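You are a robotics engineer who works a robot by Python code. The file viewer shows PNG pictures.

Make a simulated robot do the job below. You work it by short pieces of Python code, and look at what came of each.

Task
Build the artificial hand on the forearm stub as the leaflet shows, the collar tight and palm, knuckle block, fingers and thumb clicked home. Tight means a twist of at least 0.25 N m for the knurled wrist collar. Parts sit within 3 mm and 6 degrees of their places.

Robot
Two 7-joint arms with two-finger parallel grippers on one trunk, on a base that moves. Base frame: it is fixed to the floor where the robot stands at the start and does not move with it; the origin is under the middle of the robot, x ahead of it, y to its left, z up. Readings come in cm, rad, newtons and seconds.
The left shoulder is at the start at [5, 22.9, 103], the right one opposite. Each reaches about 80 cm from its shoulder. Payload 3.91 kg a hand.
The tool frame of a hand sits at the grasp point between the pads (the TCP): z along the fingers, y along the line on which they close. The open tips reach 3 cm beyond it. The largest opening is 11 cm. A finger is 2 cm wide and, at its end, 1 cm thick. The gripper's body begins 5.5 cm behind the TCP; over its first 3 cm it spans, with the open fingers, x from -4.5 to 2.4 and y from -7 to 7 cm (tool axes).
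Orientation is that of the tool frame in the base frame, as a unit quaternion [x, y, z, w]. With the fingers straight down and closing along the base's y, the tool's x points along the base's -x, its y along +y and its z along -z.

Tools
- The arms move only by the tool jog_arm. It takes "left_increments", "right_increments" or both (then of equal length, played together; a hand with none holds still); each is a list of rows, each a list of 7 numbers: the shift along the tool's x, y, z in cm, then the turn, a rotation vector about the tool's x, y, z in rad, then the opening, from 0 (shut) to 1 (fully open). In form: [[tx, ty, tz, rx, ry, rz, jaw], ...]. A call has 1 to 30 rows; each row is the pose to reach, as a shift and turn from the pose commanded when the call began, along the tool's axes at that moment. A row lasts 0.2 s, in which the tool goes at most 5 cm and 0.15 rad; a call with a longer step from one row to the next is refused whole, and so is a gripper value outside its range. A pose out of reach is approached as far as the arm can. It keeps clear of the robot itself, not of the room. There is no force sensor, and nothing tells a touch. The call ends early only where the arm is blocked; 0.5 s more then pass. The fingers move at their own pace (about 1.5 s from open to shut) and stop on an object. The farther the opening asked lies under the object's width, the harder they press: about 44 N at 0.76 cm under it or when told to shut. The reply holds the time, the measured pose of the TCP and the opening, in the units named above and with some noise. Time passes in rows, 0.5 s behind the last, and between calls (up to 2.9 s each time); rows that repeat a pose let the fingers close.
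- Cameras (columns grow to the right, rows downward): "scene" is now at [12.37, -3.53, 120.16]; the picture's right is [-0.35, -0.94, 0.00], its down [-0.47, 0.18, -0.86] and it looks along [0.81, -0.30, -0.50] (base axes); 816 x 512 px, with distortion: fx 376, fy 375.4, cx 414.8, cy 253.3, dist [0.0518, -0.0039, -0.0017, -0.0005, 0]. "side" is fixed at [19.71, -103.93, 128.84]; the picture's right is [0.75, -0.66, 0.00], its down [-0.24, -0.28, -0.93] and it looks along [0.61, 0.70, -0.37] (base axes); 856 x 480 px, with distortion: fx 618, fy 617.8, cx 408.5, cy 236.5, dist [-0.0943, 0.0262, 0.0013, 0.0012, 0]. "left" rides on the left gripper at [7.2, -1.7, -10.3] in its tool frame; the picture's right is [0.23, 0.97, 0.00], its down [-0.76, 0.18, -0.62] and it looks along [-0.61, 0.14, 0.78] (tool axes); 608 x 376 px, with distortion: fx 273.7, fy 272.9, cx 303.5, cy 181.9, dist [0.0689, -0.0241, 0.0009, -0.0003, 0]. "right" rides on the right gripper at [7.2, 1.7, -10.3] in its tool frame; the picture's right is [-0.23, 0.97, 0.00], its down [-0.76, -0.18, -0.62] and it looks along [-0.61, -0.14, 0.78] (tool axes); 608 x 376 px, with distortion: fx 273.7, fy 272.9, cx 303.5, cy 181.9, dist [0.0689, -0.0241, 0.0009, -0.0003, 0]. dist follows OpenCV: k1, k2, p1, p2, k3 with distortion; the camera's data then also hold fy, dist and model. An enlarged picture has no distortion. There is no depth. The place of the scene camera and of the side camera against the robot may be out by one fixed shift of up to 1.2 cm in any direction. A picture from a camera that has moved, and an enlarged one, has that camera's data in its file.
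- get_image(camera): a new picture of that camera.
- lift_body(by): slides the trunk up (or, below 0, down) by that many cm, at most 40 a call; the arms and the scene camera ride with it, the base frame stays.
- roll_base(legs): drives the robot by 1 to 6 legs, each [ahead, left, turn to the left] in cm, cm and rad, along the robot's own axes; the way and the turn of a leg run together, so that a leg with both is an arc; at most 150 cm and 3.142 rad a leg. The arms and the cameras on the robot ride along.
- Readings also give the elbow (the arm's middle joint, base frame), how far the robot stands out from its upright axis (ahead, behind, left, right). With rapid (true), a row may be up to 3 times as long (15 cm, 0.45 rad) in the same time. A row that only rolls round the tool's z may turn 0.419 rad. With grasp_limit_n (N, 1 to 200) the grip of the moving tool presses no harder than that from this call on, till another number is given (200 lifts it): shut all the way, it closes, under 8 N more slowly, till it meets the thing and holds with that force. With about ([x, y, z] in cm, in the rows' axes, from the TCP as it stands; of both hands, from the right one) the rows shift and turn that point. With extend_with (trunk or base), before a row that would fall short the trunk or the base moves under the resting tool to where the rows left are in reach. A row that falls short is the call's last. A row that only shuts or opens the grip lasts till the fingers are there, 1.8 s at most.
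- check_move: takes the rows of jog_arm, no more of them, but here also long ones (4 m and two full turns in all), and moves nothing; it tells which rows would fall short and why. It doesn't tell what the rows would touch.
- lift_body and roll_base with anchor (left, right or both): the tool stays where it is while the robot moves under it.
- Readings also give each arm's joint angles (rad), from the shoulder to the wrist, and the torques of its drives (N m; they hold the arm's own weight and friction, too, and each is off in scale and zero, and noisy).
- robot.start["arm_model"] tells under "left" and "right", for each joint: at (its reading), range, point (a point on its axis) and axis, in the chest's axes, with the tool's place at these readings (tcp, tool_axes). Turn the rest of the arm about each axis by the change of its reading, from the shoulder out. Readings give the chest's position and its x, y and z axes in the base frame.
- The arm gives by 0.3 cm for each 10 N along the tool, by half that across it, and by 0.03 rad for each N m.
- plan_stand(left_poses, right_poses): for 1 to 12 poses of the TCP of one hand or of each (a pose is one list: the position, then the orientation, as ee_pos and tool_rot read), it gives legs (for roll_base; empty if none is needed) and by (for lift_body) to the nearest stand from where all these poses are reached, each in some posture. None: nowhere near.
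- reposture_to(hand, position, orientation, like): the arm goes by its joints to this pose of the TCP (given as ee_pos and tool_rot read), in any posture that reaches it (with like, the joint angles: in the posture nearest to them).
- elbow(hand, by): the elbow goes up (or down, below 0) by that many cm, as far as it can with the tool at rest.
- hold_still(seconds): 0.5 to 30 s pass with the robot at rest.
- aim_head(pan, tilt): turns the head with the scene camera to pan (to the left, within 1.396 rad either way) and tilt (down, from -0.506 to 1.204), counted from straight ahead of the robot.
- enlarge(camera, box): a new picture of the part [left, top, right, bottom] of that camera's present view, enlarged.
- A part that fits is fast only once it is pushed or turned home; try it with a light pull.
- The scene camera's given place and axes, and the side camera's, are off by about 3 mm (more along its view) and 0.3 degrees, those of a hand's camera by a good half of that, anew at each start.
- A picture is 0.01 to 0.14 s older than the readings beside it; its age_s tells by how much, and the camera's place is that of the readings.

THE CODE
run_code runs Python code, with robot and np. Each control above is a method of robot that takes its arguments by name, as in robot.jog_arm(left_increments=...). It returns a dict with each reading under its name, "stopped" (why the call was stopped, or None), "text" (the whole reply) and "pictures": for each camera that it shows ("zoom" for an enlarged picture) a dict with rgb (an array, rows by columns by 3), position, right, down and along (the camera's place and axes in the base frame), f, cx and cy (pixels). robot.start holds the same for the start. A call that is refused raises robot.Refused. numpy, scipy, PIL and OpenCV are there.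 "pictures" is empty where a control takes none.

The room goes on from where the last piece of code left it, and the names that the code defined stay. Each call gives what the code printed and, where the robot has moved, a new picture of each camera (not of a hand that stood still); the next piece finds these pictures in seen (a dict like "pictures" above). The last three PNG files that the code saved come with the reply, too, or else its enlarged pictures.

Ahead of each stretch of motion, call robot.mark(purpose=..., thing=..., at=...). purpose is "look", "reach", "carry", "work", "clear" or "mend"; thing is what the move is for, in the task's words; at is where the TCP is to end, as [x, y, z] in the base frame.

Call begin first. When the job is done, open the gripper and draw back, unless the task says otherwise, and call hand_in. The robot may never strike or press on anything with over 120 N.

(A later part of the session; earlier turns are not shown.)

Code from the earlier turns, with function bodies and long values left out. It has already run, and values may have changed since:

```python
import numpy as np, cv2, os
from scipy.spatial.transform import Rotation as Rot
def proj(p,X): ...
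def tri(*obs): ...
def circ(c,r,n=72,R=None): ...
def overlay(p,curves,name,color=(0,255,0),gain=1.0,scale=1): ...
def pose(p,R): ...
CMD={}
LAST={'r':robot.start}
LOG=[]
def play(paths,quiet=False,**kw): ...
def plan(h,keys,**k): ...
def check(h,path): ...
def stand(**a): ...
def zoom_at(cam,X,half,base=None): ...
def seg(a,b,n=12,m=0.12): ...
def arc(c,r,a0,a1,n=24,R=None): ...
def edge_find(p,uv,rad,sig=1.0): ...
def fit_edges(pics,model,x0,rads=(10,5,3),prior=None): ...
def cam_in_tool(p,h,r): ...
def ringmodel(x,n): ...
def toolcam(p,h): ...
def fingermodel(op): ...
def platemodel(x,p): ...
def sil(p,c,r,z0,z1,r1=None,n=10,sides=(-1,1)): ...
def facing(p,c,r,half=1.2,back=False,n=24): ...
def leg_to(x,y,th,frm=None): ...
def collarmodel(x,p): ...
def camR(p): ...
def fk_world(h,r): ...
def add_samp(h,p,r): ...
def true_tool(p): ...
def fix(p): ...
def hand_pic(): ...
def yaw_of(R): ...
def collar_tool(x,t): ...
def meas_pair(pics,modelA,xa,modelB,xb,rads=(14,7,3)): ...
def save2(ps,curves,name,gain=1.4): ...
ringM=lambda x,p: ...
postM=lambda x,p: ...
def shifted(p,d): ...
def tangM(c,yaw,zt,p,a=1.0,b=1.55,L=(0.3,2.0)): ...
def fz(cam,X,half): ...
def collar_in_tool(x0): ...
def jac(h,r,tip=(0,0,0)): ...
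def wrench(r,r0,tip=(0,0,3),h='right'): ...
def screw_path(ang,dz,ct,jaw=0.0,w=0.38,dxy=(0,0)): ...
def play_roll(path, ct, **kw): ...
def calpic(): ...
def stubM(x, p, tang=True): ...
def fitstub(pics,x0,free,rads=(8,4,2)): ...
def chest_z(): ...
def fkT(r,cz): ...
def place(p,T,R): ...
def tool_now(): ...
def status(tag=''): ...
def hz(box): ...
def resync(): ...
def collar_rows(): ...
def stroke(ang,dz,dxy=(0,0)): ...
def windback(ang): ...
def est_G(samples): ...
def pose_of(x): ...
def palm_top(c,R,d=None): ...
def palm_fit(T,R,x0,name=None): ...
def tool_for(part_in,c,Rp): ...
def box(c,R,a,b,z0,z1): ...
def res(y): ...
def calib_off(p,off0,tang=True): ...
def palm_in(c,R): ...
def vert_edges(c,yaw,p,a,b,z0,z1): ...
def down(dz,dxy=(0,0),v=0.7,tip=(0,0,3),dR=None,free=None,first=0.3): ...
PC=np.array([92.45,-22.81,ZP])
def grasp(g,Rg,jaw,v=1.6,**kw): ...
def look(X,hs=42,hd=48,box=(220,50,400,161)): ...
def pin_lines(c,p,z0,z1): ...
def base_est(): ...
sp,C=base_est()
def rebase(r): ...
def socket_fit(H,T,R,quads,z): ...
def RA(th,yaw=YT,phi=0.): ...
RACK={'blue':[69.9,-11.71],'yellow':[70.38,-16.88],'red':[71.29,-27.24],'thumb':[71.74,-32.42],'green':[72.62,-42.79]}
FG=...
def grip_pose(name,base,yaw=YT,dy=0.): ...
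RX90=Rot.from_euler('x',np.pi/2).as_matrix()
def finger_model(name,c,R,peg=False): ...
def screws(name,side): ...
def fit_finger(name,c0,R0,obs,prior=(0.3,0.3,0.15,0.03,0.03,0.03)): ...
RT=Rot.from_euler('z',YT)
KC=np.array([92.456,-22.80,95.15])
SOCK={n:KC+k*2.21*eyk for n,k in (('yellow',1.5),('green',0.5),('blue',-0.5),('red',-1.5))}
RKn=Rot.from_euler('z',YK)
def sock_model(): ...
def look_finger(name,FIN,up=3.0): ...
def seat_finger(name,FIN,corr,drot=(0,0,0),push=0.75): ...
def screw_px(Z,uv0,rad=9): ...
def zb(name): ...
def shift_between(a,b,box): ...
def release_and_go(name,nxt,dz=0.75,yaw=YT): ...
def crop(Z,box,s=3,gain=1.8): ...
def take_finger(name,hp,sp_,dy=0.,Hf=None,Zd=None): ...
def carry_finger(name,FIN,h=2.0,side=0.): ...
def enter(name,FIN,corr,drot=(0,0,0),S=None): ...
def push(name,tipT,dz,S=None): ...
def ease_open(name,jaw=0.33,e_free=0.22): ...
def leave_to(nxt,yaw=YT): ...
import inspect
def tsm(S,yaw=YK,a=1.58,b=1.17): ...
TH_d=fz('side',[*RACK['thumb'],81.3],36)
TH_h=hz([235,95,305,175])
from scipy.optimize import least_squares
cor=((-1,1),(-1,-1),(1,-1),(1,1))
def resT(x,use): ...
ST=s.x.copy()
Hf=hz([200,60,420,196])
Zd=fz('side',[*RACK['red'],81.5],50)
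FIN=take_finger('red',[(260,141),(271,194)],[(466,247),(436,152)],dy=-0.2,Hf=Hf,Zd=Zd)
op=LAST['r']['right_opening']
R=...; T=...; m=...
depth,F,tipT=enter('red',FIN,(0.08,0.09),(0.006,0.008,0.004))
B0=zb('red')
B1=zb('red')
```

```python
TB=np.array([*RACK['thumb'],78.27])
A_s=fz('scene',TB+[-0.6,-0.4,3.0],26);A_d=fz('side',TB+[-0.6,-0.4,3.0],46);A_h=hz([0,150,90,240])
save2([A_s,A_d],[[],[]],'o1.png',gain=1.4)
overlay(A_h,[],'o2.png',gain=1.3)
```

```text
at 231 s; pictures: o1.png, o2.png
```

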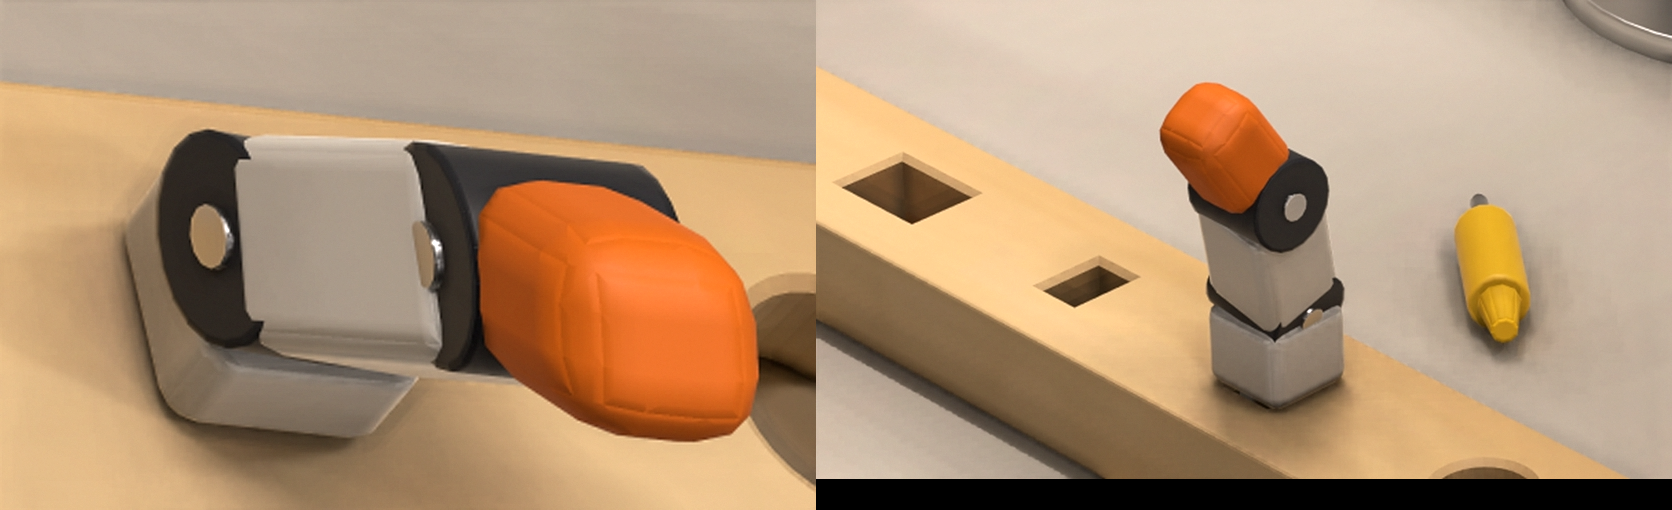

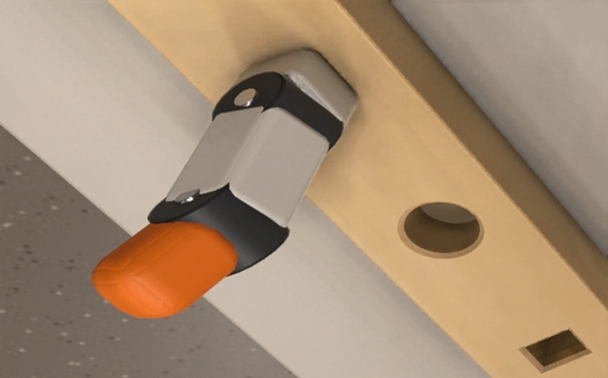

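```python
L=lambda X:RT.inv().apply(X-TB)
for nm,o in (('h1+',[(A_h,245,97),(TH_h,272,111),(A_s,208,236)]),('h2+',[(A_h,187,196),(TH_h,272,201),(A_s,424,254)])):
    for use in ((0,1),(0,2),(1,2),(0,1,2)):
        X,e=tri(*[o[i] for i in use]);print(nm,use,L(X),e)
from itertools import product
def capsule(a,b,r,n=16):
    a=np.array(a,float);b=np.array(b,float);d=(b-a)/np.linalg.norm(b-a);Rr=Rot.align_vectors([d],[[0,0,1]])[0]
    return [circ(a,r,n,Rr),circ(b,r,n,Rr)]
def tgeo(P):
    z1,phi,x2,y2,z2,psi,hl=P
    a1=Rot.from_euler('x',phi).apply([0,1,0]);a2=Rot.from_euler('x',psi).apply([0,1,0])
    h1=np.array([0,0,z1]);h2=np.array([x2,y2,z2]);return h1,a1,h2,a2,hl
def resG(x):
    c=TB+[x[0],x[1],0];h1,a1,h2,a2,hl=tgeo(x[2:9]);W=lambda P:c+RT.apply(P);o=[]
    for Z,P,px,off in ((A_h,h1+hl*a1,(245,97),0),(TH_h,h1+hl*a1,(272,111),0),(A_s,h1+hl*a1,(208,236),x[9:11]),(A_h,h2+hl*a2,(187,196),0),(TH_h,h2+hl*a2,(272,201),0),(A_s,h2+hl*a2,(424,254),x[9:11]),(TH_d,h2-hl*a2,(468,228),0),(TH_d,h1-hl*a1,(490,370),0),(A_d,h2-hl*a2,(479,208),0)):
        sc=np.linalg.norm(c-Z['position'])/Z['f'];o+=list((proj(Z,W(P))[0]-np.array(px))*sc-off)
    o+=[(x[8]-0.93)*0.5,x[9]*0.2,x[10]*0.2,x[0]*0.1,x[1]*0.1]
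    return np.array(o)
s=least_squares(resG,[0,0,1.4,0.35,-0.6,-0.9,3.7,0.2,0.9,0,0]);print(s.x,np.round(s.fun,2))
TG=s.x.copy()
```

```text
h1+ (0, 1) [-0.004  0.71   1.458] [0.03, 0.03]
h1+ (0, 2) [0.052 0.721 1.568] [0.01, 0.01]
h1+ (1, 2) [-0.041  0.848  1.782] [0.03, 0.03]
h1+ (0, 1, 2) [0.028 0.733 1.539] [0.03, 0.06, 0.04]
h2+ (0, 1) [-0.966 -0.098  4.011] [0.03, 0.03]
h2+ (0, 2) [-0.921 -0.065  4.08 ] [0.03, 0.03]
h2+ (1, 2) [-0.986  0.037  4.228] [0.0, 0.0]
h2+ (0, 1, 2) [-0.94  -0.063  4.062] [0.04, 0.03, 0.03]
[ 0.019 -0.211  1.524 -0.056 -0.965 -0.773  4.204 -0.221  0.911  0.045  0.11 ] [-0.01 -0.02  0.02  0.05 -0.03  0.01 -0.01 -0.05  0.01  0.03  0.03 -0.01  0.    0.01  0.   -0.   -0.   -0.01 -0.01  0.01  0.02  0.   -0.02]
at 231 s; pictures: none, as the robot has not moved
```

```python
TP=dict(top=1.28,wx=1.7,wy=1.7,h1=np.array([0,0,1.35]),phi=0.3,h2=np.array([-0.97,-0.78,4.05]),r1=0.87,r2=0.85,hl=0.82,tipang=np.radians(42),tiplen=2.45,tipw=1.5,tipt=1.4)
def thumb_parts(P):
    h1,h2=P['h1'],P['h2'];R1=Rot.from_euler('x',P['phi']);d=h2-h1;Lm=np.linalg.norm(d);d=d/Lm
    ey=R1.apply([0,1,0]);ey=ey-d*(ey@d);ey/=np.linalg.norm(ey);Rm=Rot.from_matrix(np.c_[np.cross(ey,d),ey,d])
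    Rt=Rot.from_euler('y',-P['tipang']);return h1,h2,R1,Rm,Lm,Rt
def thumb_model(c,R,P=TP,peg=False):
    h1,h2,R1,Rm,Lm,Rt=thumb_parts(P)
    cs=box(np.zeros(3),Rot.identity(),P['wx'],P['wy'],0,P['top'])
    for s in (-1,1):
        cs+=[circ(h1+R1.apply([0,s*(P['hl']+0.07),0]),0.25,16,R1*RX90),circ(h1+R1.apply([0,s*P['hl'],0]),P['r1'],24,R1*RX90),circ(h2+[0,s*(P['hl']+0.07),0],0.25,16,RX90),circ(h2+[0,s*P['hl'],0],P['r2'],24,RX90)]
    cs+=box(h1,Rm,1.55,1.6,0.35,Lm-0.3)+box(h2,Rt,P['tipt'],P['tipw'],0.6,P['tiplen'])
    if peg: cs+=box(np.zeros(3),Rot.identity(),1.2,0.8,-1.4,0)
    return [c+R.apply(k) for k in cs]
cT=TB+[0.03,-0.1,0]
m=thumb_model(cT,RT)
save2([A_s,TH_d],[m,m],'o1.png',gain=1.4);save2([A_h,TH_h],[m,m],'o2.png',gain=1.4)
T,R=tool_now();C=T+R.apply([7.2,1.7,-10.3])
Rc=R*Rot.from_matrix(np.c_[[-0.23,0.97,0.0],[-0.76,-0.18,-0.62],[-0.61,-0.14,0.78]])
mc=box(C,Rc,4.2,2.6,-2.6,0.0)+[circ(C,0.3,12,Rc)]
C_s=fz('scene',C,40);C_d=fz('side',C,50);save2([C_s,C_d],[mc,mc],'o3.png',gain=2.2)
```

```text
Traceback (most recent call last):
  File "code115", line 15, in <module>
    m=thumb_model(cT,RT)
  File "code115", line 10, in thumb_model
    cs+=[circ(h1+R1.apply([0,s*(P['hl']+0.07),0]),0.25,16,R1*RX90),circ(h1+R1.apply([0,s*P['hl'],0]),P['r1'],24,R1*RX90),circ(h2+[0,s*(P['hl']+0.07),0],0.25,16,RX90),circ(h2+[0,s*P['hl'],0],P['r2'],24,RX90)]
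                                                          ~~^~~~~
TypeError: Argument 'other' has incorrect type (expected scipy.spatial.transform._rotation.Rotation, got numpy.ndarray)
at 231 s; pictures: none, as the robot has not moved
```

```python
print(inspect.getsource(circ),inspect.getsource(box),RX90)
def thumb_model(c,R,P=TP,peg=False):
    h1,h2,R1,Rm,Lm,Rt=thumb_parts(P);M1=R1.as_matrix()@RX90
    cs=box(np.zeros(3),Rot.identity(),P['wx'],P['wy'],0,P['top'])
    for s in (-1,1):
        cs+=[circ(h1+R1.apply([0,s*(P['hl']+0.07),0]),0.25,16,M1),circ(h1+R1.apply([0,s*P['hl'],0]),P['r1'],24,M1),circ(h2+[0,s*(P['hl']+0.07),0],0.25,16,RX90),circ(h2+[0,s*P['hl'],0],P['r2'],24,RX90)]
    cs+=box(h1,Rm,1.55,1.6,0.35,Lm-0.3)+box(h2,Rt,P['tipt'],P['tipw'],0.6,P['tiplen'])
    if peg: cs+=box(np.zeros(3),Rot.identity(),1.2,0.8,-1.4,0)
    return [c+R.apply(k) for k in cs]
m=thumb_model(cT,RT)
save2([A_s,TH_d],[m,m],'o1.png',gain=1.4);save2([A_h,TH_h],[m,m],'o2.png',gain=1.4)
T,R=tool_now();C=T+R.apply([7.2,1.7,-10.3])
Rc=R*Rot.from_matrix(np.c_[[-0.23,0.97,0.0],[-0.76,-0.18,-0.62],[-0.61,-0.14,0.78]])
mc=box(C,Rc,4.2,2.6,-2.6,0.0)+[circ(C,0.3,12,Rc.as_matrix())]
C_s=fz('scene',C,40);C_d=fz('side',C,50);save2([C_s,C_d],[mc,mc],'o3.png',gain=2.2)
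```

```text
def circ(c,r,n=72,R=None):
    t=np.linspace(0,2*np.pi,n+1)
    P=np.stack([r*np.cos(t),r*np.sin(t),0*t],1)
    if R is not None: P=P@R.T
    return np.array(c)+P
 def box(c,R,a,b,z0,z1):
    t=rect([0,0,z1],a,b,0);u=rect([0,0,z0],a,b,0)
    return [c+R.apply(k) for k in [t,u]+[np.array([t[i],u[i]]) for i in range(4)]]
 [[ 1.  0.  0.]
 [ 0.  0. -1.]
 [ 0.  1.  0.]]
at 231 s; pictures: o1.png, o2.png, o3.png
```

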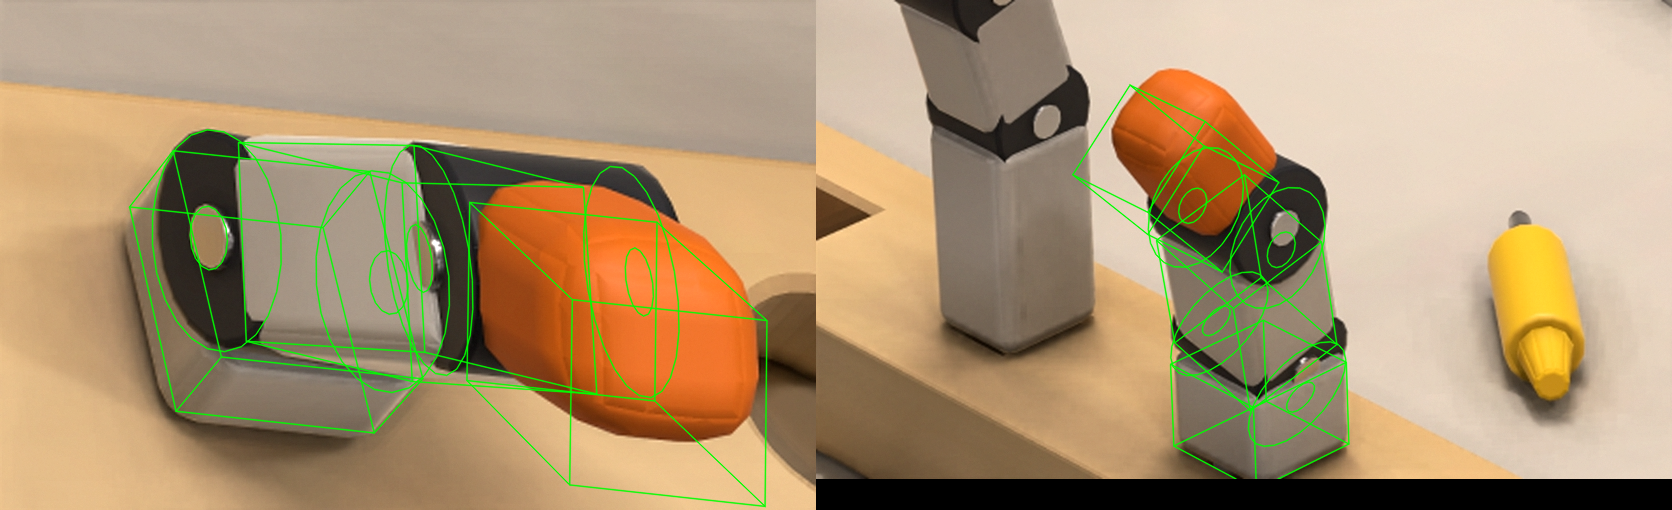

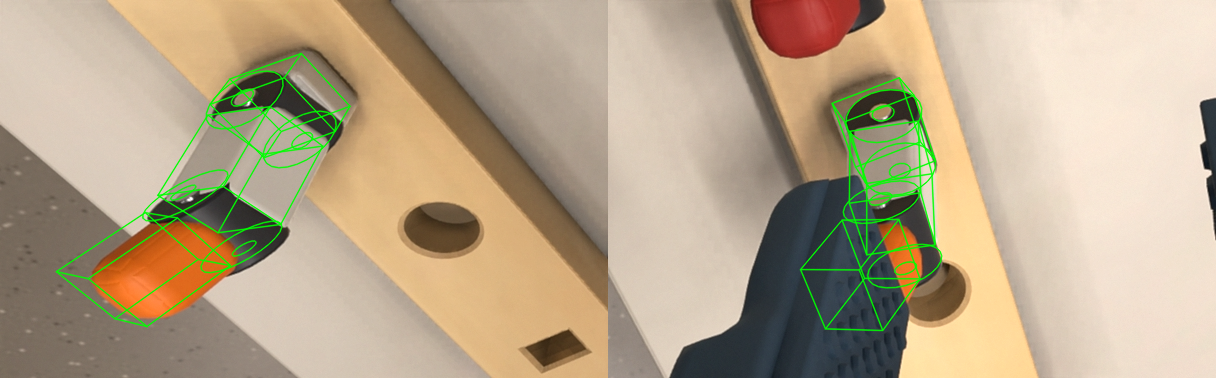

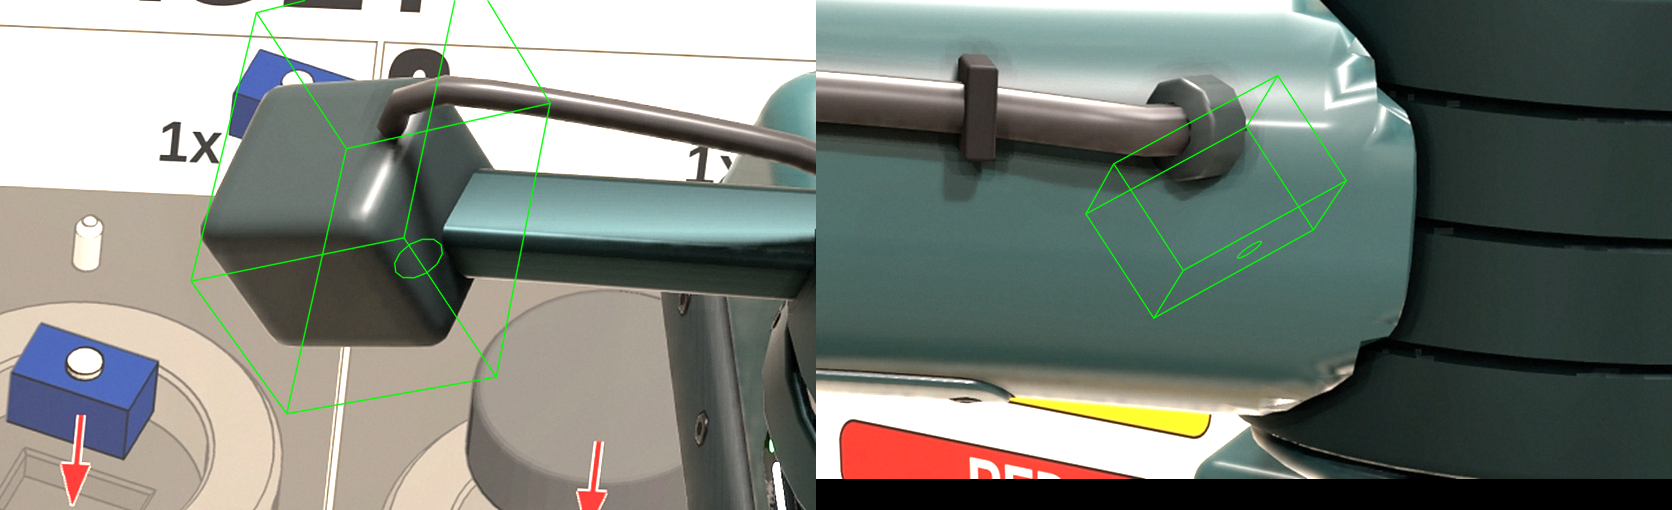

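```python
TP.update(top=1.35,wx=1.8,wy=1.8,h1=np.array([0,0,1.62]),phi=0.27,h2=np.array([-0.95,-0.75,4.3]),r1=0.87,r2=0.85,hl=0.9,tipang=np.radians(36),tiplen=2.2,tipw=1.5,tipt=1.4)
m=thumb_model(cT,RT)
save2([A_s,TH_d],[m,m],'o1.png',gain=1.4);save2([A_h,TH_h],[m,m],'o2.png',gain=1.4)
```

```text
at 231 s; pictures: o1.png, o2.png
```

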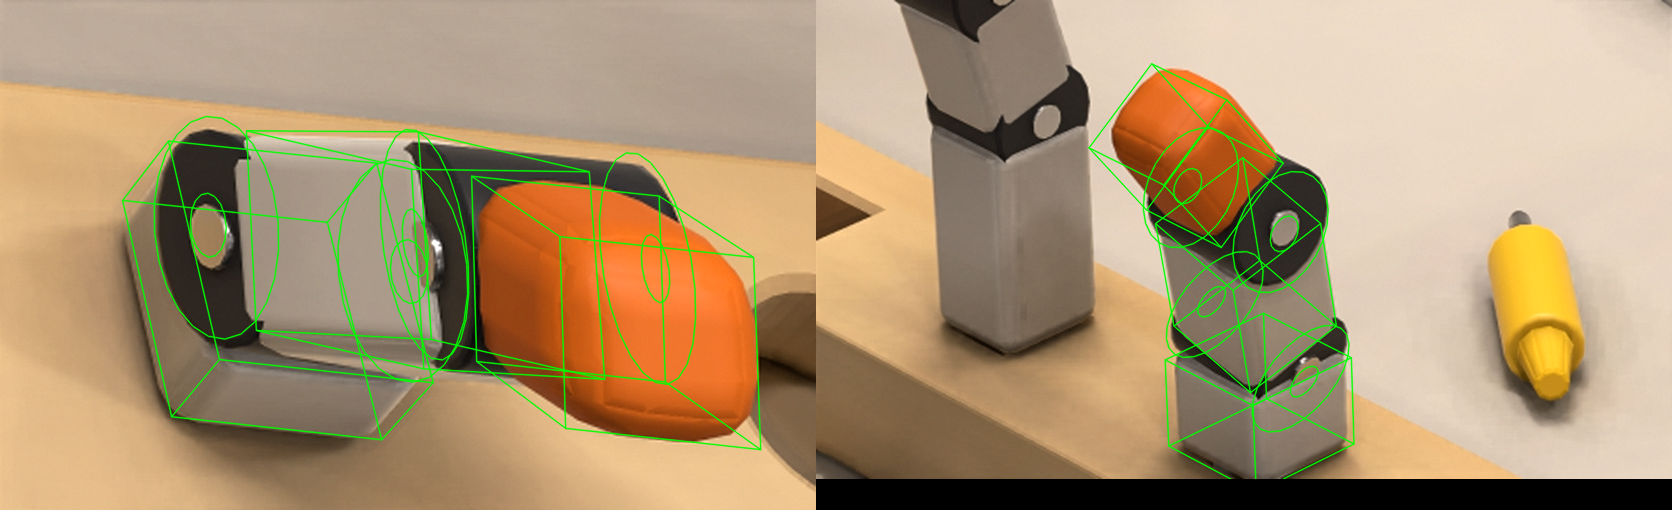

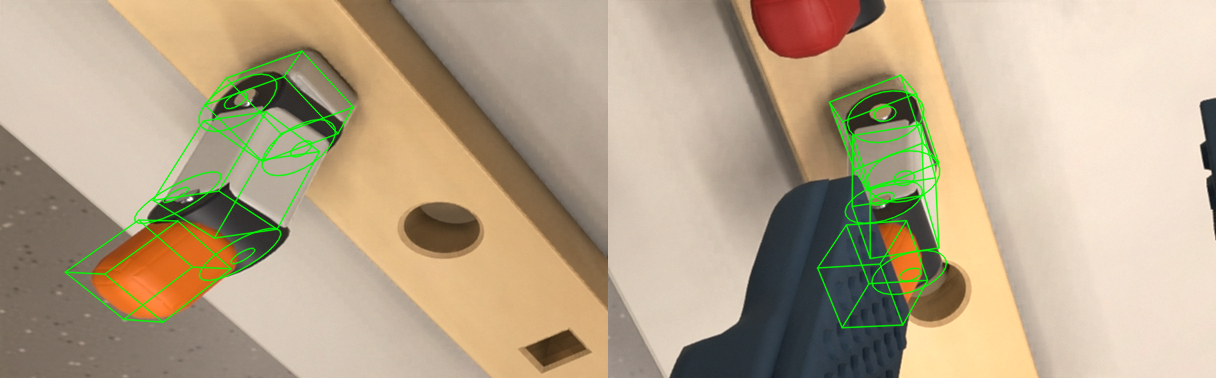

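```python
from scipy.spatial import cKDTree
from scipy.optimize import minimize
TP.update(h2=np.array([-0.98,-0.8,4.27]),hl=0.87,r2=0.83,wx=1.75,wy=1.75)
def boxpts(lo,hi,st=0.15,rr=0.):
    lo=np.array(lo,float);hi=np.array(hi,float);ax=[np.linspace(a,b,max(2,int((b-a)/st)+1)) for a,b in zip(lo,hi)];P=[]
    for k in range(3):
        for v in (lo[k],hi[k]):
            a=list(ax);a[k]=np.array([v]);P.append(np.stack(np.meshgrid(*a),-1).reshape(-1,3))
    P=np.concatenate(P)
    if rr>0:
        Q=np.clip(P,lo+rr,hi-rr);d=P-Q;P=Q+d/np.linalg.norm(d,axis=1,keepdims=True)*rr
    return P
def cylpts(r,hl,st=0.08):
    t=np.arange(0,2*np.pi,st/r);y=np.arange(-hl,hl+1e-6,st);t,y=np.meshgrid(t,y);return np.c_[r*np.cos(t.ravel()),y.ravel(),r*np.sin(t.ravel())]
def thumb_pts(P=TP):
    h1,h2,R1,Rm,Lm,Rt=thumb_parts(P)
    return np.concatenate([boxpts([-P['wx']/2,-P['wy']/2,0],[P['wx']/2,P['wy']/2,P['top']],0.08,0.15),h1+R1.apply(cylpts(P['r1'],P['hl'])),h2+cylpts(P['r2'],P['hl']),h1+Rm.apply(boxpts([-0.77,-0.8,0.3],[0.77,0.8,Lm-0.3],0.08,0.12)),h2+Rt.apply(boxpts([-0.7,-0.75,0.2],[0.7,0.75,P['tiplen']],0.08,0.45))])
TPTS=thumb_pts()
def Rth(th,k,lam):
    n=np.array([np.cos(th),-k,np.sin(th)]);n/=np.linalg.norm(n)
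    z=np.array([np.sin(th),0,-np.cos(th)]);z-=n*(z@n);z/=np.linalg.norm(z);x=np.cross(n,z)
    return Rot.from_matrix(np.c_[x,n,z])*Rot.from_euler('y',lam)
def settle(R,E):
    Q=R.inv().apply(TPTS-E);m=(np.abs(Q[:,0])<0.95)&(Q[:,2]<-0.05)&(Q[:,2]>-5.5);Q=Q[m]
    def w(a):
        v=Q[:,1]+a[0]*Q[:,0]+a[1]*Q[:,2];b=40
        return (np.log(np.exp(b*(v-v.max())).sum())+np.log(np.exp(-b*(v-v.min())).sum()))/b+v.max()-v.min()
    s=minimize(w,[0,0],method='Nelder-Mead');v=Q[:,1]+s.x[0]*Q[:,0]+s.x[1]*Q[:,2]
    stiff=[w(s.x+np.array(d))-s.fun for d in ((0.06,0),(-0.06,0),(0,0.06),(0,-0.06))]
    return s.x,v.max()-v.min(),(Q[:,1].max()+Q[:,1].min())/2,np.round(stiff,3)
def grip_pts(op):
    P=[]
    for s in (-1,1):
        for z0,z1,t,wd in ((1,3,1.0,1.0),(-2.5,1,1.6,1.05),(-5.5,-2.5,2.6,1.6)):
            a,b=sorted((s*op/2,s*(op/2+t)));P.append(boxpts([-wd,a,z0],[wd,b,z1],0.2))
    body=np.concatenate([boxpts([-4.5,-7,-8.5],[2.4,7,-5.5],0.3),boxpts([-4.5,-7,-12],[3.2,7,-8.5],0.4),boxpts([-4.5,-4.5,-22],[4.5,4.5,-12],0.5)])
    Rc=Rot.from_matrix(np.c_[[-0.23,0.97,0.0],[-0.76,-0.18,-0.62],[-0.61,-0.14,0.78]])
    cam=np.concatenate([np.array([7.2,1.7,-10.3])+Rc.apply(boxpts([-1.6,-1.5,-2.6],[1.6,1.5,0.2],0.2)),boxpts([2.4,0,-12.2],[7,2.4,-10.3],0.3)])
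    return dict(fing=np.concatenate(P),body=body,cam=cam)
HP=[PC+RKn.apply(boxpts([-1.8,-4.3,-7],[1.7,4.3,0],0.15)),KC+RKn.apply(boxpts([-1.8,-4.38,-3.3],[1.7,4.38,0],0.15)),ST+RKn.apply(boxpts([-1.35,-1.2,-2.5],[1.35,1.5,0],0.15))]
for nm,g_ in FG.items():
    pts=[(0,0),(0,g_['h1']),g_['h2'],g_['tip']]
    for a,b in zip(pts,pts[1:]):
        for u in np.linspace(0,1,10):
            q=np.array(a)*(1-u)+np.array(b)*u;HP.append(SOCK[nm]+[0,0,0.12]+RKn.apply(np.array([q[0],0,q[1]])+cylpts(0.85,0.88,0.2)))
HT=cKDTree(np.concatenate(HP))
def clear(T,R,op):
    return {k:round(float(HT.query(T+R.apply(v))[0].min()),2) for k,v in grip_pts(op).items()}
for lam in (15,20,24,28):
  for sg in (1,):
    for yE,zE in ((0,1.55),(-0.15,1.5),(0.0,1.8)):
        R=Rth(np.radians(23),0.06,np.radians(lam)*sg);E=np.array([0.0,yE,zE])
        a,wd,mid,st=settle(R,E);E=E+R.apply([0,mid,0]);Tl=E-3*R.apply([0,0,1])
        Tw=ST+[0,0,0.1]+RKn.apply(Tl);Rw=RKn*R
        low=(Tl+R.apply(grip_pts(3.6)['fing']))[:,2].min()
        print(lam,(yE,zE),'z axis',R.apply([0,0,1]),'tilt',a,'w %.2f'%wd,st,'E',E,'low %.2f'%low,clear(Tw,Rw,1.9),clear(Tw,Rw,3.6))
```

```text
15 (0, 1.55) z axis [ 0.392  0.258 -0.883] tilt [0.04 0.02] w 2.00 [0.038 0.035 0.174 0.151] E [ 0.054 -0.004  1.573] low 0.22 {'fing': 0.42, 'body': 1.65, 'cam': 0.06} {'fing': 0.43, 'body': 1.65, 'cam': 0.06}
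15 (-0.15, 1.5) z axis [ 0.392  0.258 -0.883] tilt [0.04  0.021] w 1.99 [0.037 0.034 0.176 0.151] E [ 0.064 -0.154  1.527] low 0.17 {'fing': 0.58, 'body': 1.8, 'cam': 0.07} {'fing': 0.58, 'body': 1.8, 'cam': 0.07}
15 (0.0, 1.8) z axis [ 0.392  0.258 -0.883] tilt [0.051 0.001] w 1.94 [0.036 0.034 0.109 0.139] E [-0.001  0.     1.8  ] low 0.45 {'fing': 0.43, 'body': 1.64, 'cam': 0.19} {'fing': 0.44, 'body': 1.64, 'cam': 0.19}
20 (0, 1.55) z axis [ 0.386  0.341 -0.857] tilt [0.029 0.028] w 2.00 [0.045 0.036 0.177 0.152] E [ 0.047 -0.003  1.57 ] low 0.14 {'fing': 0.46, 'body': 2.43, 'cam': 0.74} {'fing': 0.46, 'body': 2.43, 'cam': 0.74}
20 (-0.15, 1.5) z axis [ 0.386  0.341 -0.857] tilt [0.03 0.03] w 1.99 [0.039 0.031 0.182 0.153] E [ 0.056 -0.154  1.524] low 0.09 {'fing': 0.6, 'body': 2.58, 'cam': 0.85} {'fing': 0.61, 'body': 2.58, 'cam': 0.85}
20 (0.0, 1.8) z axis [ 0.386  0.341 -0.857] tilt [0.044 0.011] w 1.96 [0.045 0.037 0.115 0.14 ] E [ 0.001 -0.     1.8  ] low 0.37 {'fing': 0.46, 'body': 2.42, 'cam': 0.86} {'fing': 0.46, 'body': 2.42, 'cam': 0.86}
24 (0, 1.55) z axis [ 0.379  0.406 -0.831] tilt [0.011 0.035] w 2.00 [0.047 0.035 0.188 0.155] E [ 0.031 -0.002  1.563] low 0.08 {'fing': 0.48, 'body': 3.04, 'cam': 1.33} {'fing': 0.49, 'body': 3.04, 'cam': 1.33}
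24 (-0.15, 1.5) z axis [ 0.379  0.406 -0.831] tilt [0.015 0.038] w 1.98 [0.039 0.03  0.19  0.154] E [ 0.049 -0.153  1.521] low 0.03 {'fing': 0.55, 'body': 3.19, 'cam': 1.28} {'fing': 0.55, 'body': 3.19, 'cam': 1.28}
24 (0.0, 1.8) z axis [ 0.379  0.406 -0.831] tilt [0.033 0.02 ] w 1.97 [0.048 0.035 0.122 0.141] E [-0.013  0.001  1.795] low 0.31 {'fing': 0.49, 'body': 3.03, 'cam': 1.56} {'fing': 0.48, 'body': 3.03, 'cam': 1.56}
28 (0, 1.55) z axis [ 0.371  0.469 -0.802] tilt [-0.028  0.044] w 1.98 [0.045 0.038 0.203 0.157] E [ 0.016 -0.001  1.557] low 0.01 {'fing': 0.52, 'body': 3.65, 'cam': 1.55} {'fing': 0.52, 'body': 3.65, 'cam': 1.55}
28 (-0.15, 1.5) z axis [ 0.371  0.469 -0.802] tilt [-0.048  0.05 ] w 1.93 [0.038 0.038 0.202 0.154] E [ 0.033 -0.152  1.514] low -0.03 {'fing': 0.49, 'body': 3.79, 'cam': 1.57} {'fing': 0.48, 'body': 3.79, 'cam': 1.57}
28 (0.0, 1.8) z axis [ 0.371  0.469 -0.802] tilt [0.016 0.031] w 1.96 [0.049 0.034 0.134 0.142] E [-0.028  0.002  1.788] low 0.24 {'fing': 0.52, 'body': 3.64, 'cam': 1.77} {'fing': 0.51, 'body': 3.64, 'cam': 1.77}
at 231 s; pictures: none, as the robot has not moved
```

```python
RG=Rth(np.radians(22.5),0.04,np.radians(24));E=np.array([0.0,-0.1,1.75])
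a,wd,mid,st=settle(RG,E);E=E+RG.apply([0,mid,0]);TL=E-3*RG.apply([0,0,1]);print(a,wd,E,TL,st)
def tpose(c,Rp): return np.array(c)+Rp.apply(TL),Rp*RG
g,Rg=tpose(cT,RT);ax=Rg.apply([0,0,1]);print(g,ax)
Ts,Rs=tpose(ST+[0,0,0.1],RKn)
for h in (0,2,4,6): print(h,clear(Ts+[0,0,h],Rs,1.9))
for b in (0,2,4,6,9): print('back',b,clear(Ts-b*Rs.apply([0,0,1]),Rs,3.6))
p0,R0=tool_now();out=p0-8.5*R0.apply([0,0,1])
for L_,dx,dz in ((6.5,4,4),(6.5,6,3)):
    keys=[(out,R0,0.33),(g-L_*ax+[dx,0,dz],Rg,0.35),(g-L_*ax,Rg,0.35),(g-2.0*ax,Rg,0.35)]
    pa=plan('right',keys,blend=2.0);check('right',pa)
keys+=[(g,Rg,0.35),(g+[0,0,3],Rg,0),(g+[6,-1,10],Rg,0),(Ts+[-5,-2.5,3.5],Rs,0),(Ts+[0,-0.3,3],Rs,0),(Ts+[0,0,2],Rs,0),(Ts-[0,0,1.5],Rs,0)]
pa=plan('right',keys,blend=1.0);check('right',pa)
```

```text
[0.022 0.006] 1.9427565000111247 [-0.026 -0.099  1.739] [-1.12  -1.318  4.253] [0.043 0.032 0.128 0.142]
[ 70.769 -33.93   82.523] [ 0.328  0.437 -0.838]
0 {'fing': 0.62, 'body': 3.08, 'cam': 1.49}
2 {'fing': 0.55, 'body': 3.05, 'cam': 2.99}
4 {'fing': 0.55, 'body': 3.01, 'cam': 4.67}
6 {'fing': 0.79, 'body': 3.32, 'cam': 6.48}
back 0 {'fing': 0.62, 'body': 3.08, 'cam': 1.49}
back 2 {'fing': 1.5, 'body': 3.9, 'cam': 3.33}
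back 4 {'fing': 2.32, 'body': 4.7, 'cam': 5.28}
back 6 {'fing': 3.31, 'body': 5.7, 'cam': 7.25}
back 9 {'fing': 4.56, 'body': 7.9, 'cam': 10.23}
right 14 rows: every row is in reach
right 14 rows: every row is in reach
right 23 rows: every row is in reach
at 231 s; pictures: scene, side
```

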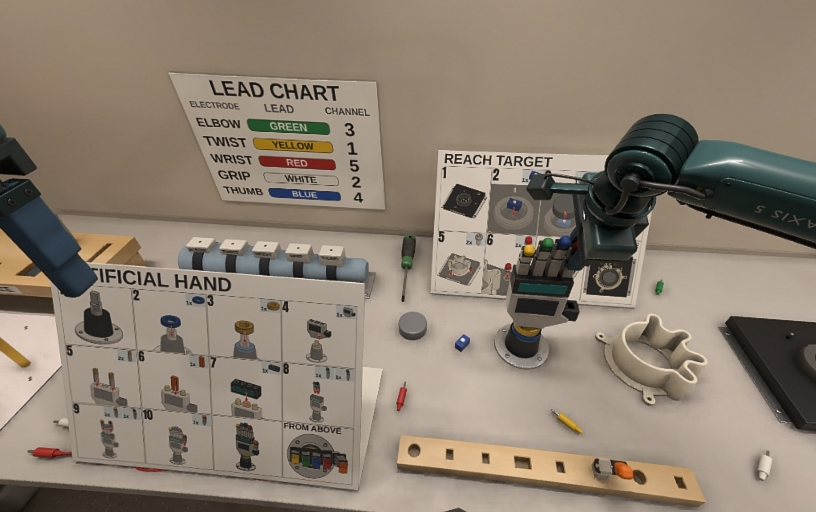

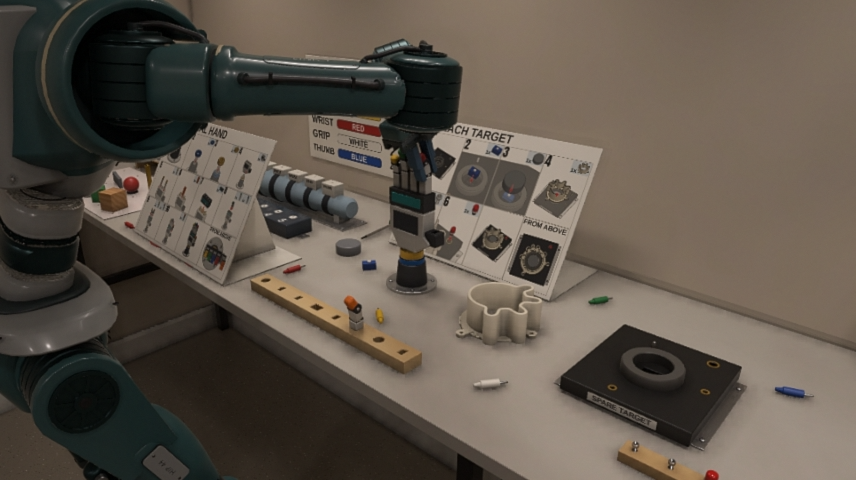

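```python
ease_open('red')
p0,R0=CMD['right'];ax0=R0.apply([0,0,1])
keys=[(p0-2.0*ax0+RKn.apply([0,-3.6,0]),R0,0.34),(g-6.5*ax+[6,0.5,6],Rg,0.35),(g-6.5*ax,Rg,0.35),(g-2.0*ax,Rg,0.35)]
pa=plan('right',keys,blend=1.5,v=3.5)
cl=[clear(p,R_,3.6) for p,R_,j in pa];print(cl[:7])
ok='every row' in check('right',pa)['text'] and min(min(c_.values()) for c_ in cl)>0.4
if ok:
    robot.mark(purpose='reach',thing='thumb',at=[float(v) for v in g])
    r=play({'right':pa});T,R=status()
    Hf=hz([200,60,420,196]);Zd=fz('side',cT+[-0.5,-0.4,3],46)
    m=thumb_model(cT,RT)
    save2([Hf,Zd],[m,m],'o1.png',gain=1.5);save2([Hf,Zd],[[],[]],'o2.png',gain=1.5)
    B2=zb('red');save2([B1,B2],[[],[]],'o3.png',gain=2.0)
```

```text
open FK [ 91.811 -26.295 101.334] err [-0.067  0.144  0.19 ] rot [-0.0055, -0.0032, -0.0052]
[{'fing': 0.66, 'body': 2.63, 'cam': 7.28}, {'fing': 1.49, 'body': 4.43, 'cam': 7.95}, {'fing': 2.43, 'body': 5.15, 'cam': 8.09}, {'fing': 3.6, 'body': 5.48, 'cam': 8.49}, {'fing': 5.89, 'body': 6.29, 'cam': 9.97}, {'fing': 8.4, 'body': 8.32, 'cam': 12.28}, {'fing': 11.28, 'body': 11.05, 'cam': 14.99}]
right 13 rows: every row is in reach
t 235.8 stopped None base [34.98, -13.15, 0.09] chest [34.82, -13.14, 121.3]
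right [ 69.99 -34.82  84.53] open 3.88 err [-0.123 -0.016  0.332] rot [-0.005 -0.002 -0.   ]
   q [ 0.906  1.377 -1.696  2.199 -2.391  0.492 -0.468] tau [ 5.24  4.53  4.25  2.41 -0.05 -0.58  0.04] elbow [50.76, -64.94, 116.41]
 FK [ 70.105 -34.834  84.434] err [-0.008 -0.031  0.235] rot [-0.0055, -0.0028, 0.0013]
at 236 s; pictures: scene, right, side, o1.png, o2.png, o3.png
```

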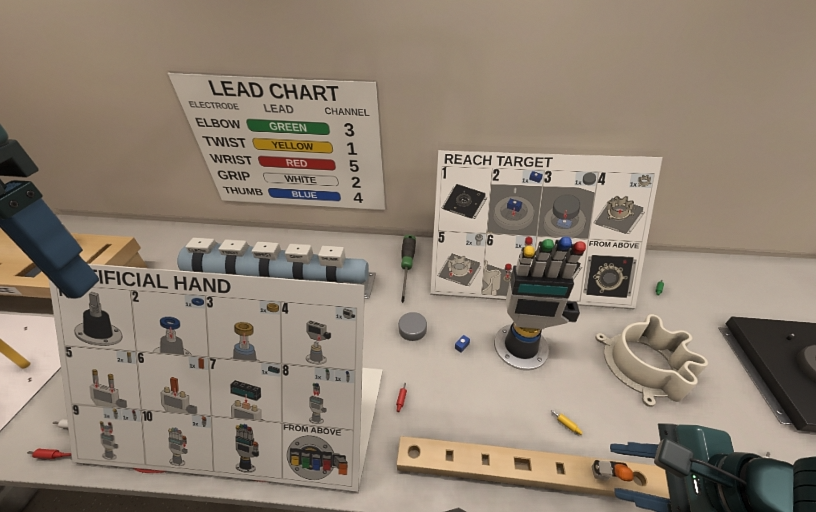

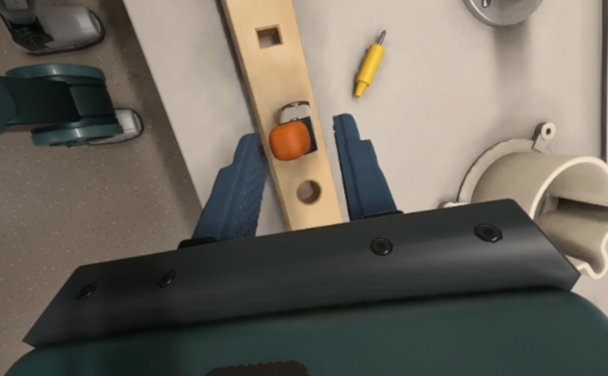

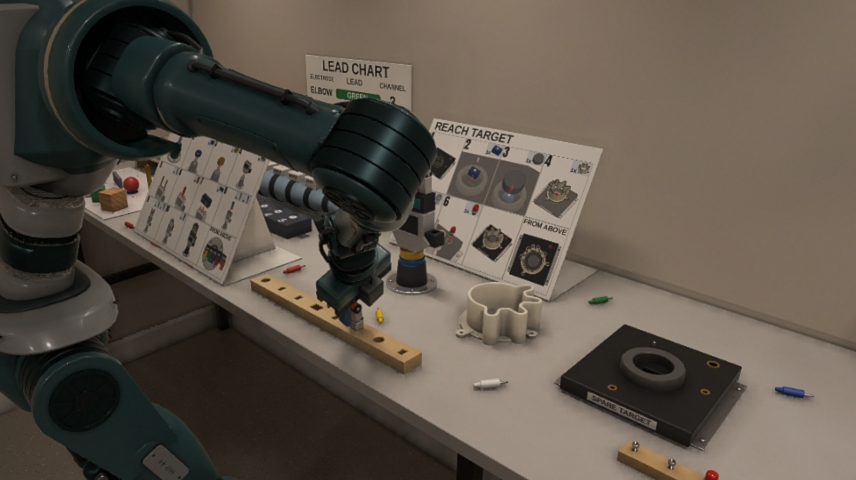

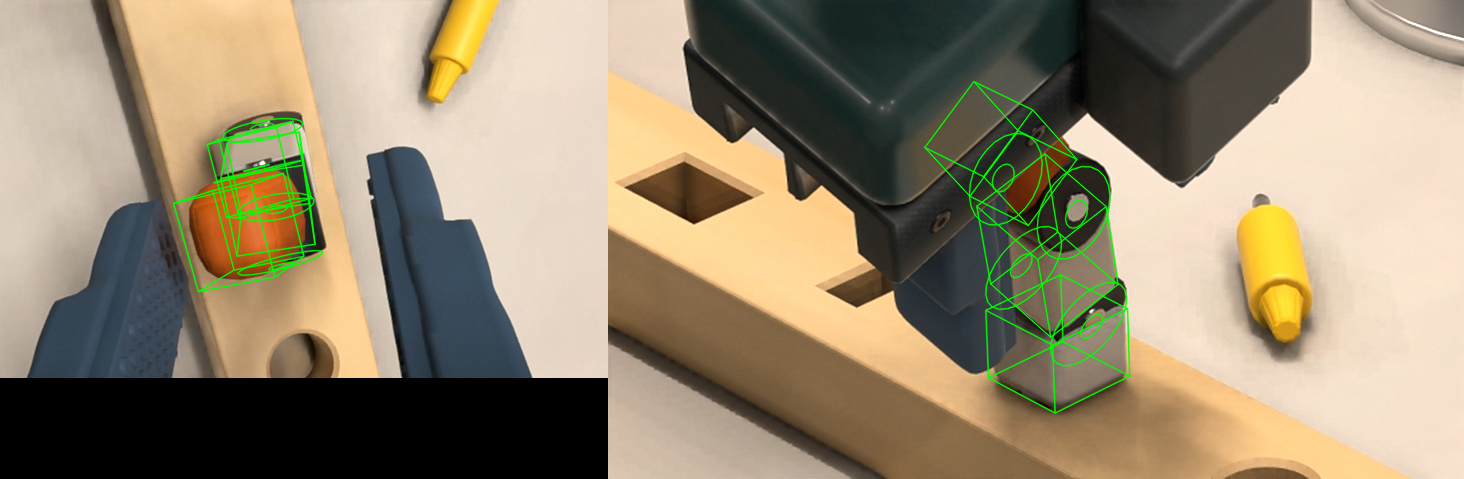

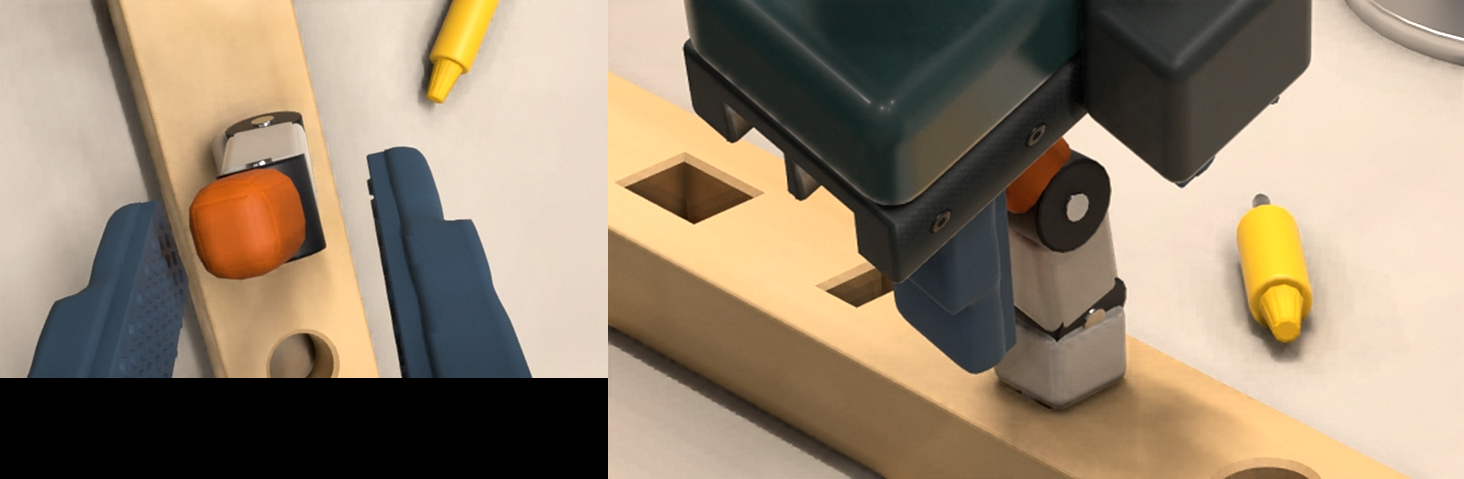

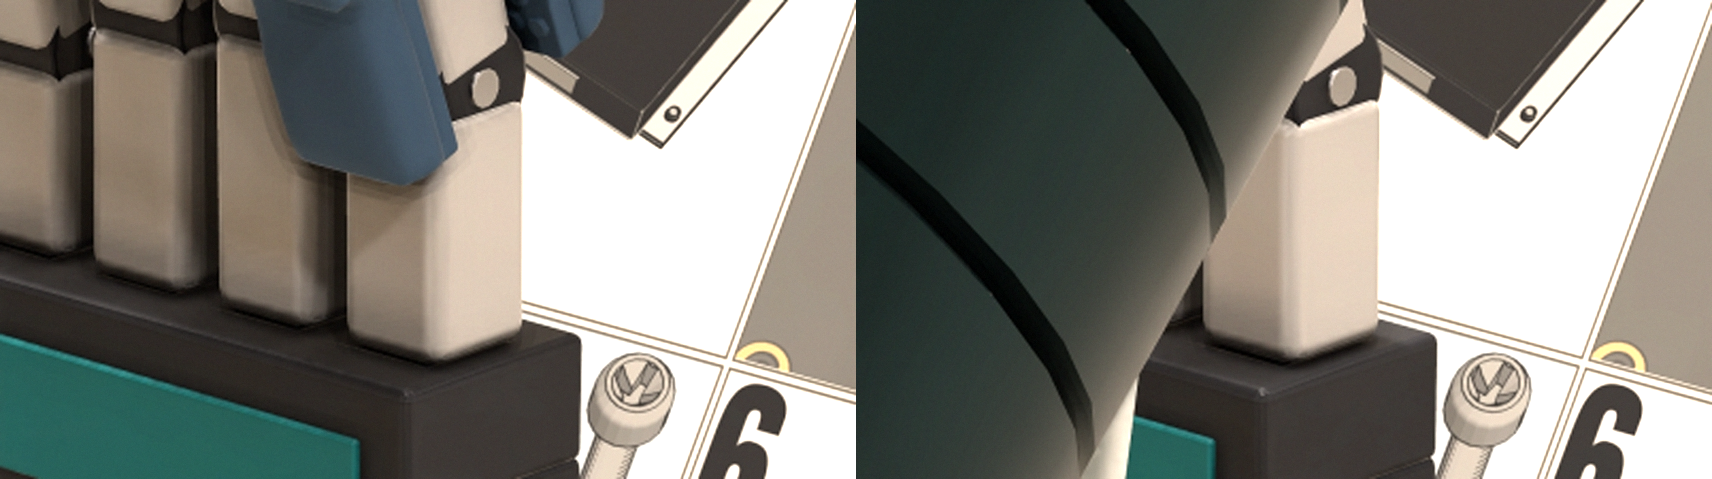

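```python
cT2=cT+[0.01,0.05,0]
g,Rg=tpose(cT2,RT)
robot.mark(purpose='reach',thing='thumb',at=[float(v) for v in g])
T,R=grasp(g,Rg,0.3,v=1.0,grasp_limit_n=40)
THB=(R.inv().apply(cT2-T),R.inv()*RT)
Hg=hz([230,80,380,220]);Zg=fz('side',cT+[-0.3,-0.2,2],34);Sg=fz('scene',cT+[-0.3,-0.2,2],26)
m=thumb_model(cT2,RT)
save2([Hg,Zg],[m,m],'o1.png',gain=1.5);save2([Hg,Zg],[[],[]],'o2.png',gain=1.5);save2([Sg,Sg],[[],m],'o3.png',gain=1.5)
```

```text
grasp FK [ 70.675 -33.833  82.554] err [-0.11   0.026  0.196] rot [-0.0052, 0.002, 0.0014]
   open 1.93 None
at 238 s; pictures: scene, right, side, o1.png, o2.png, o3.png
```

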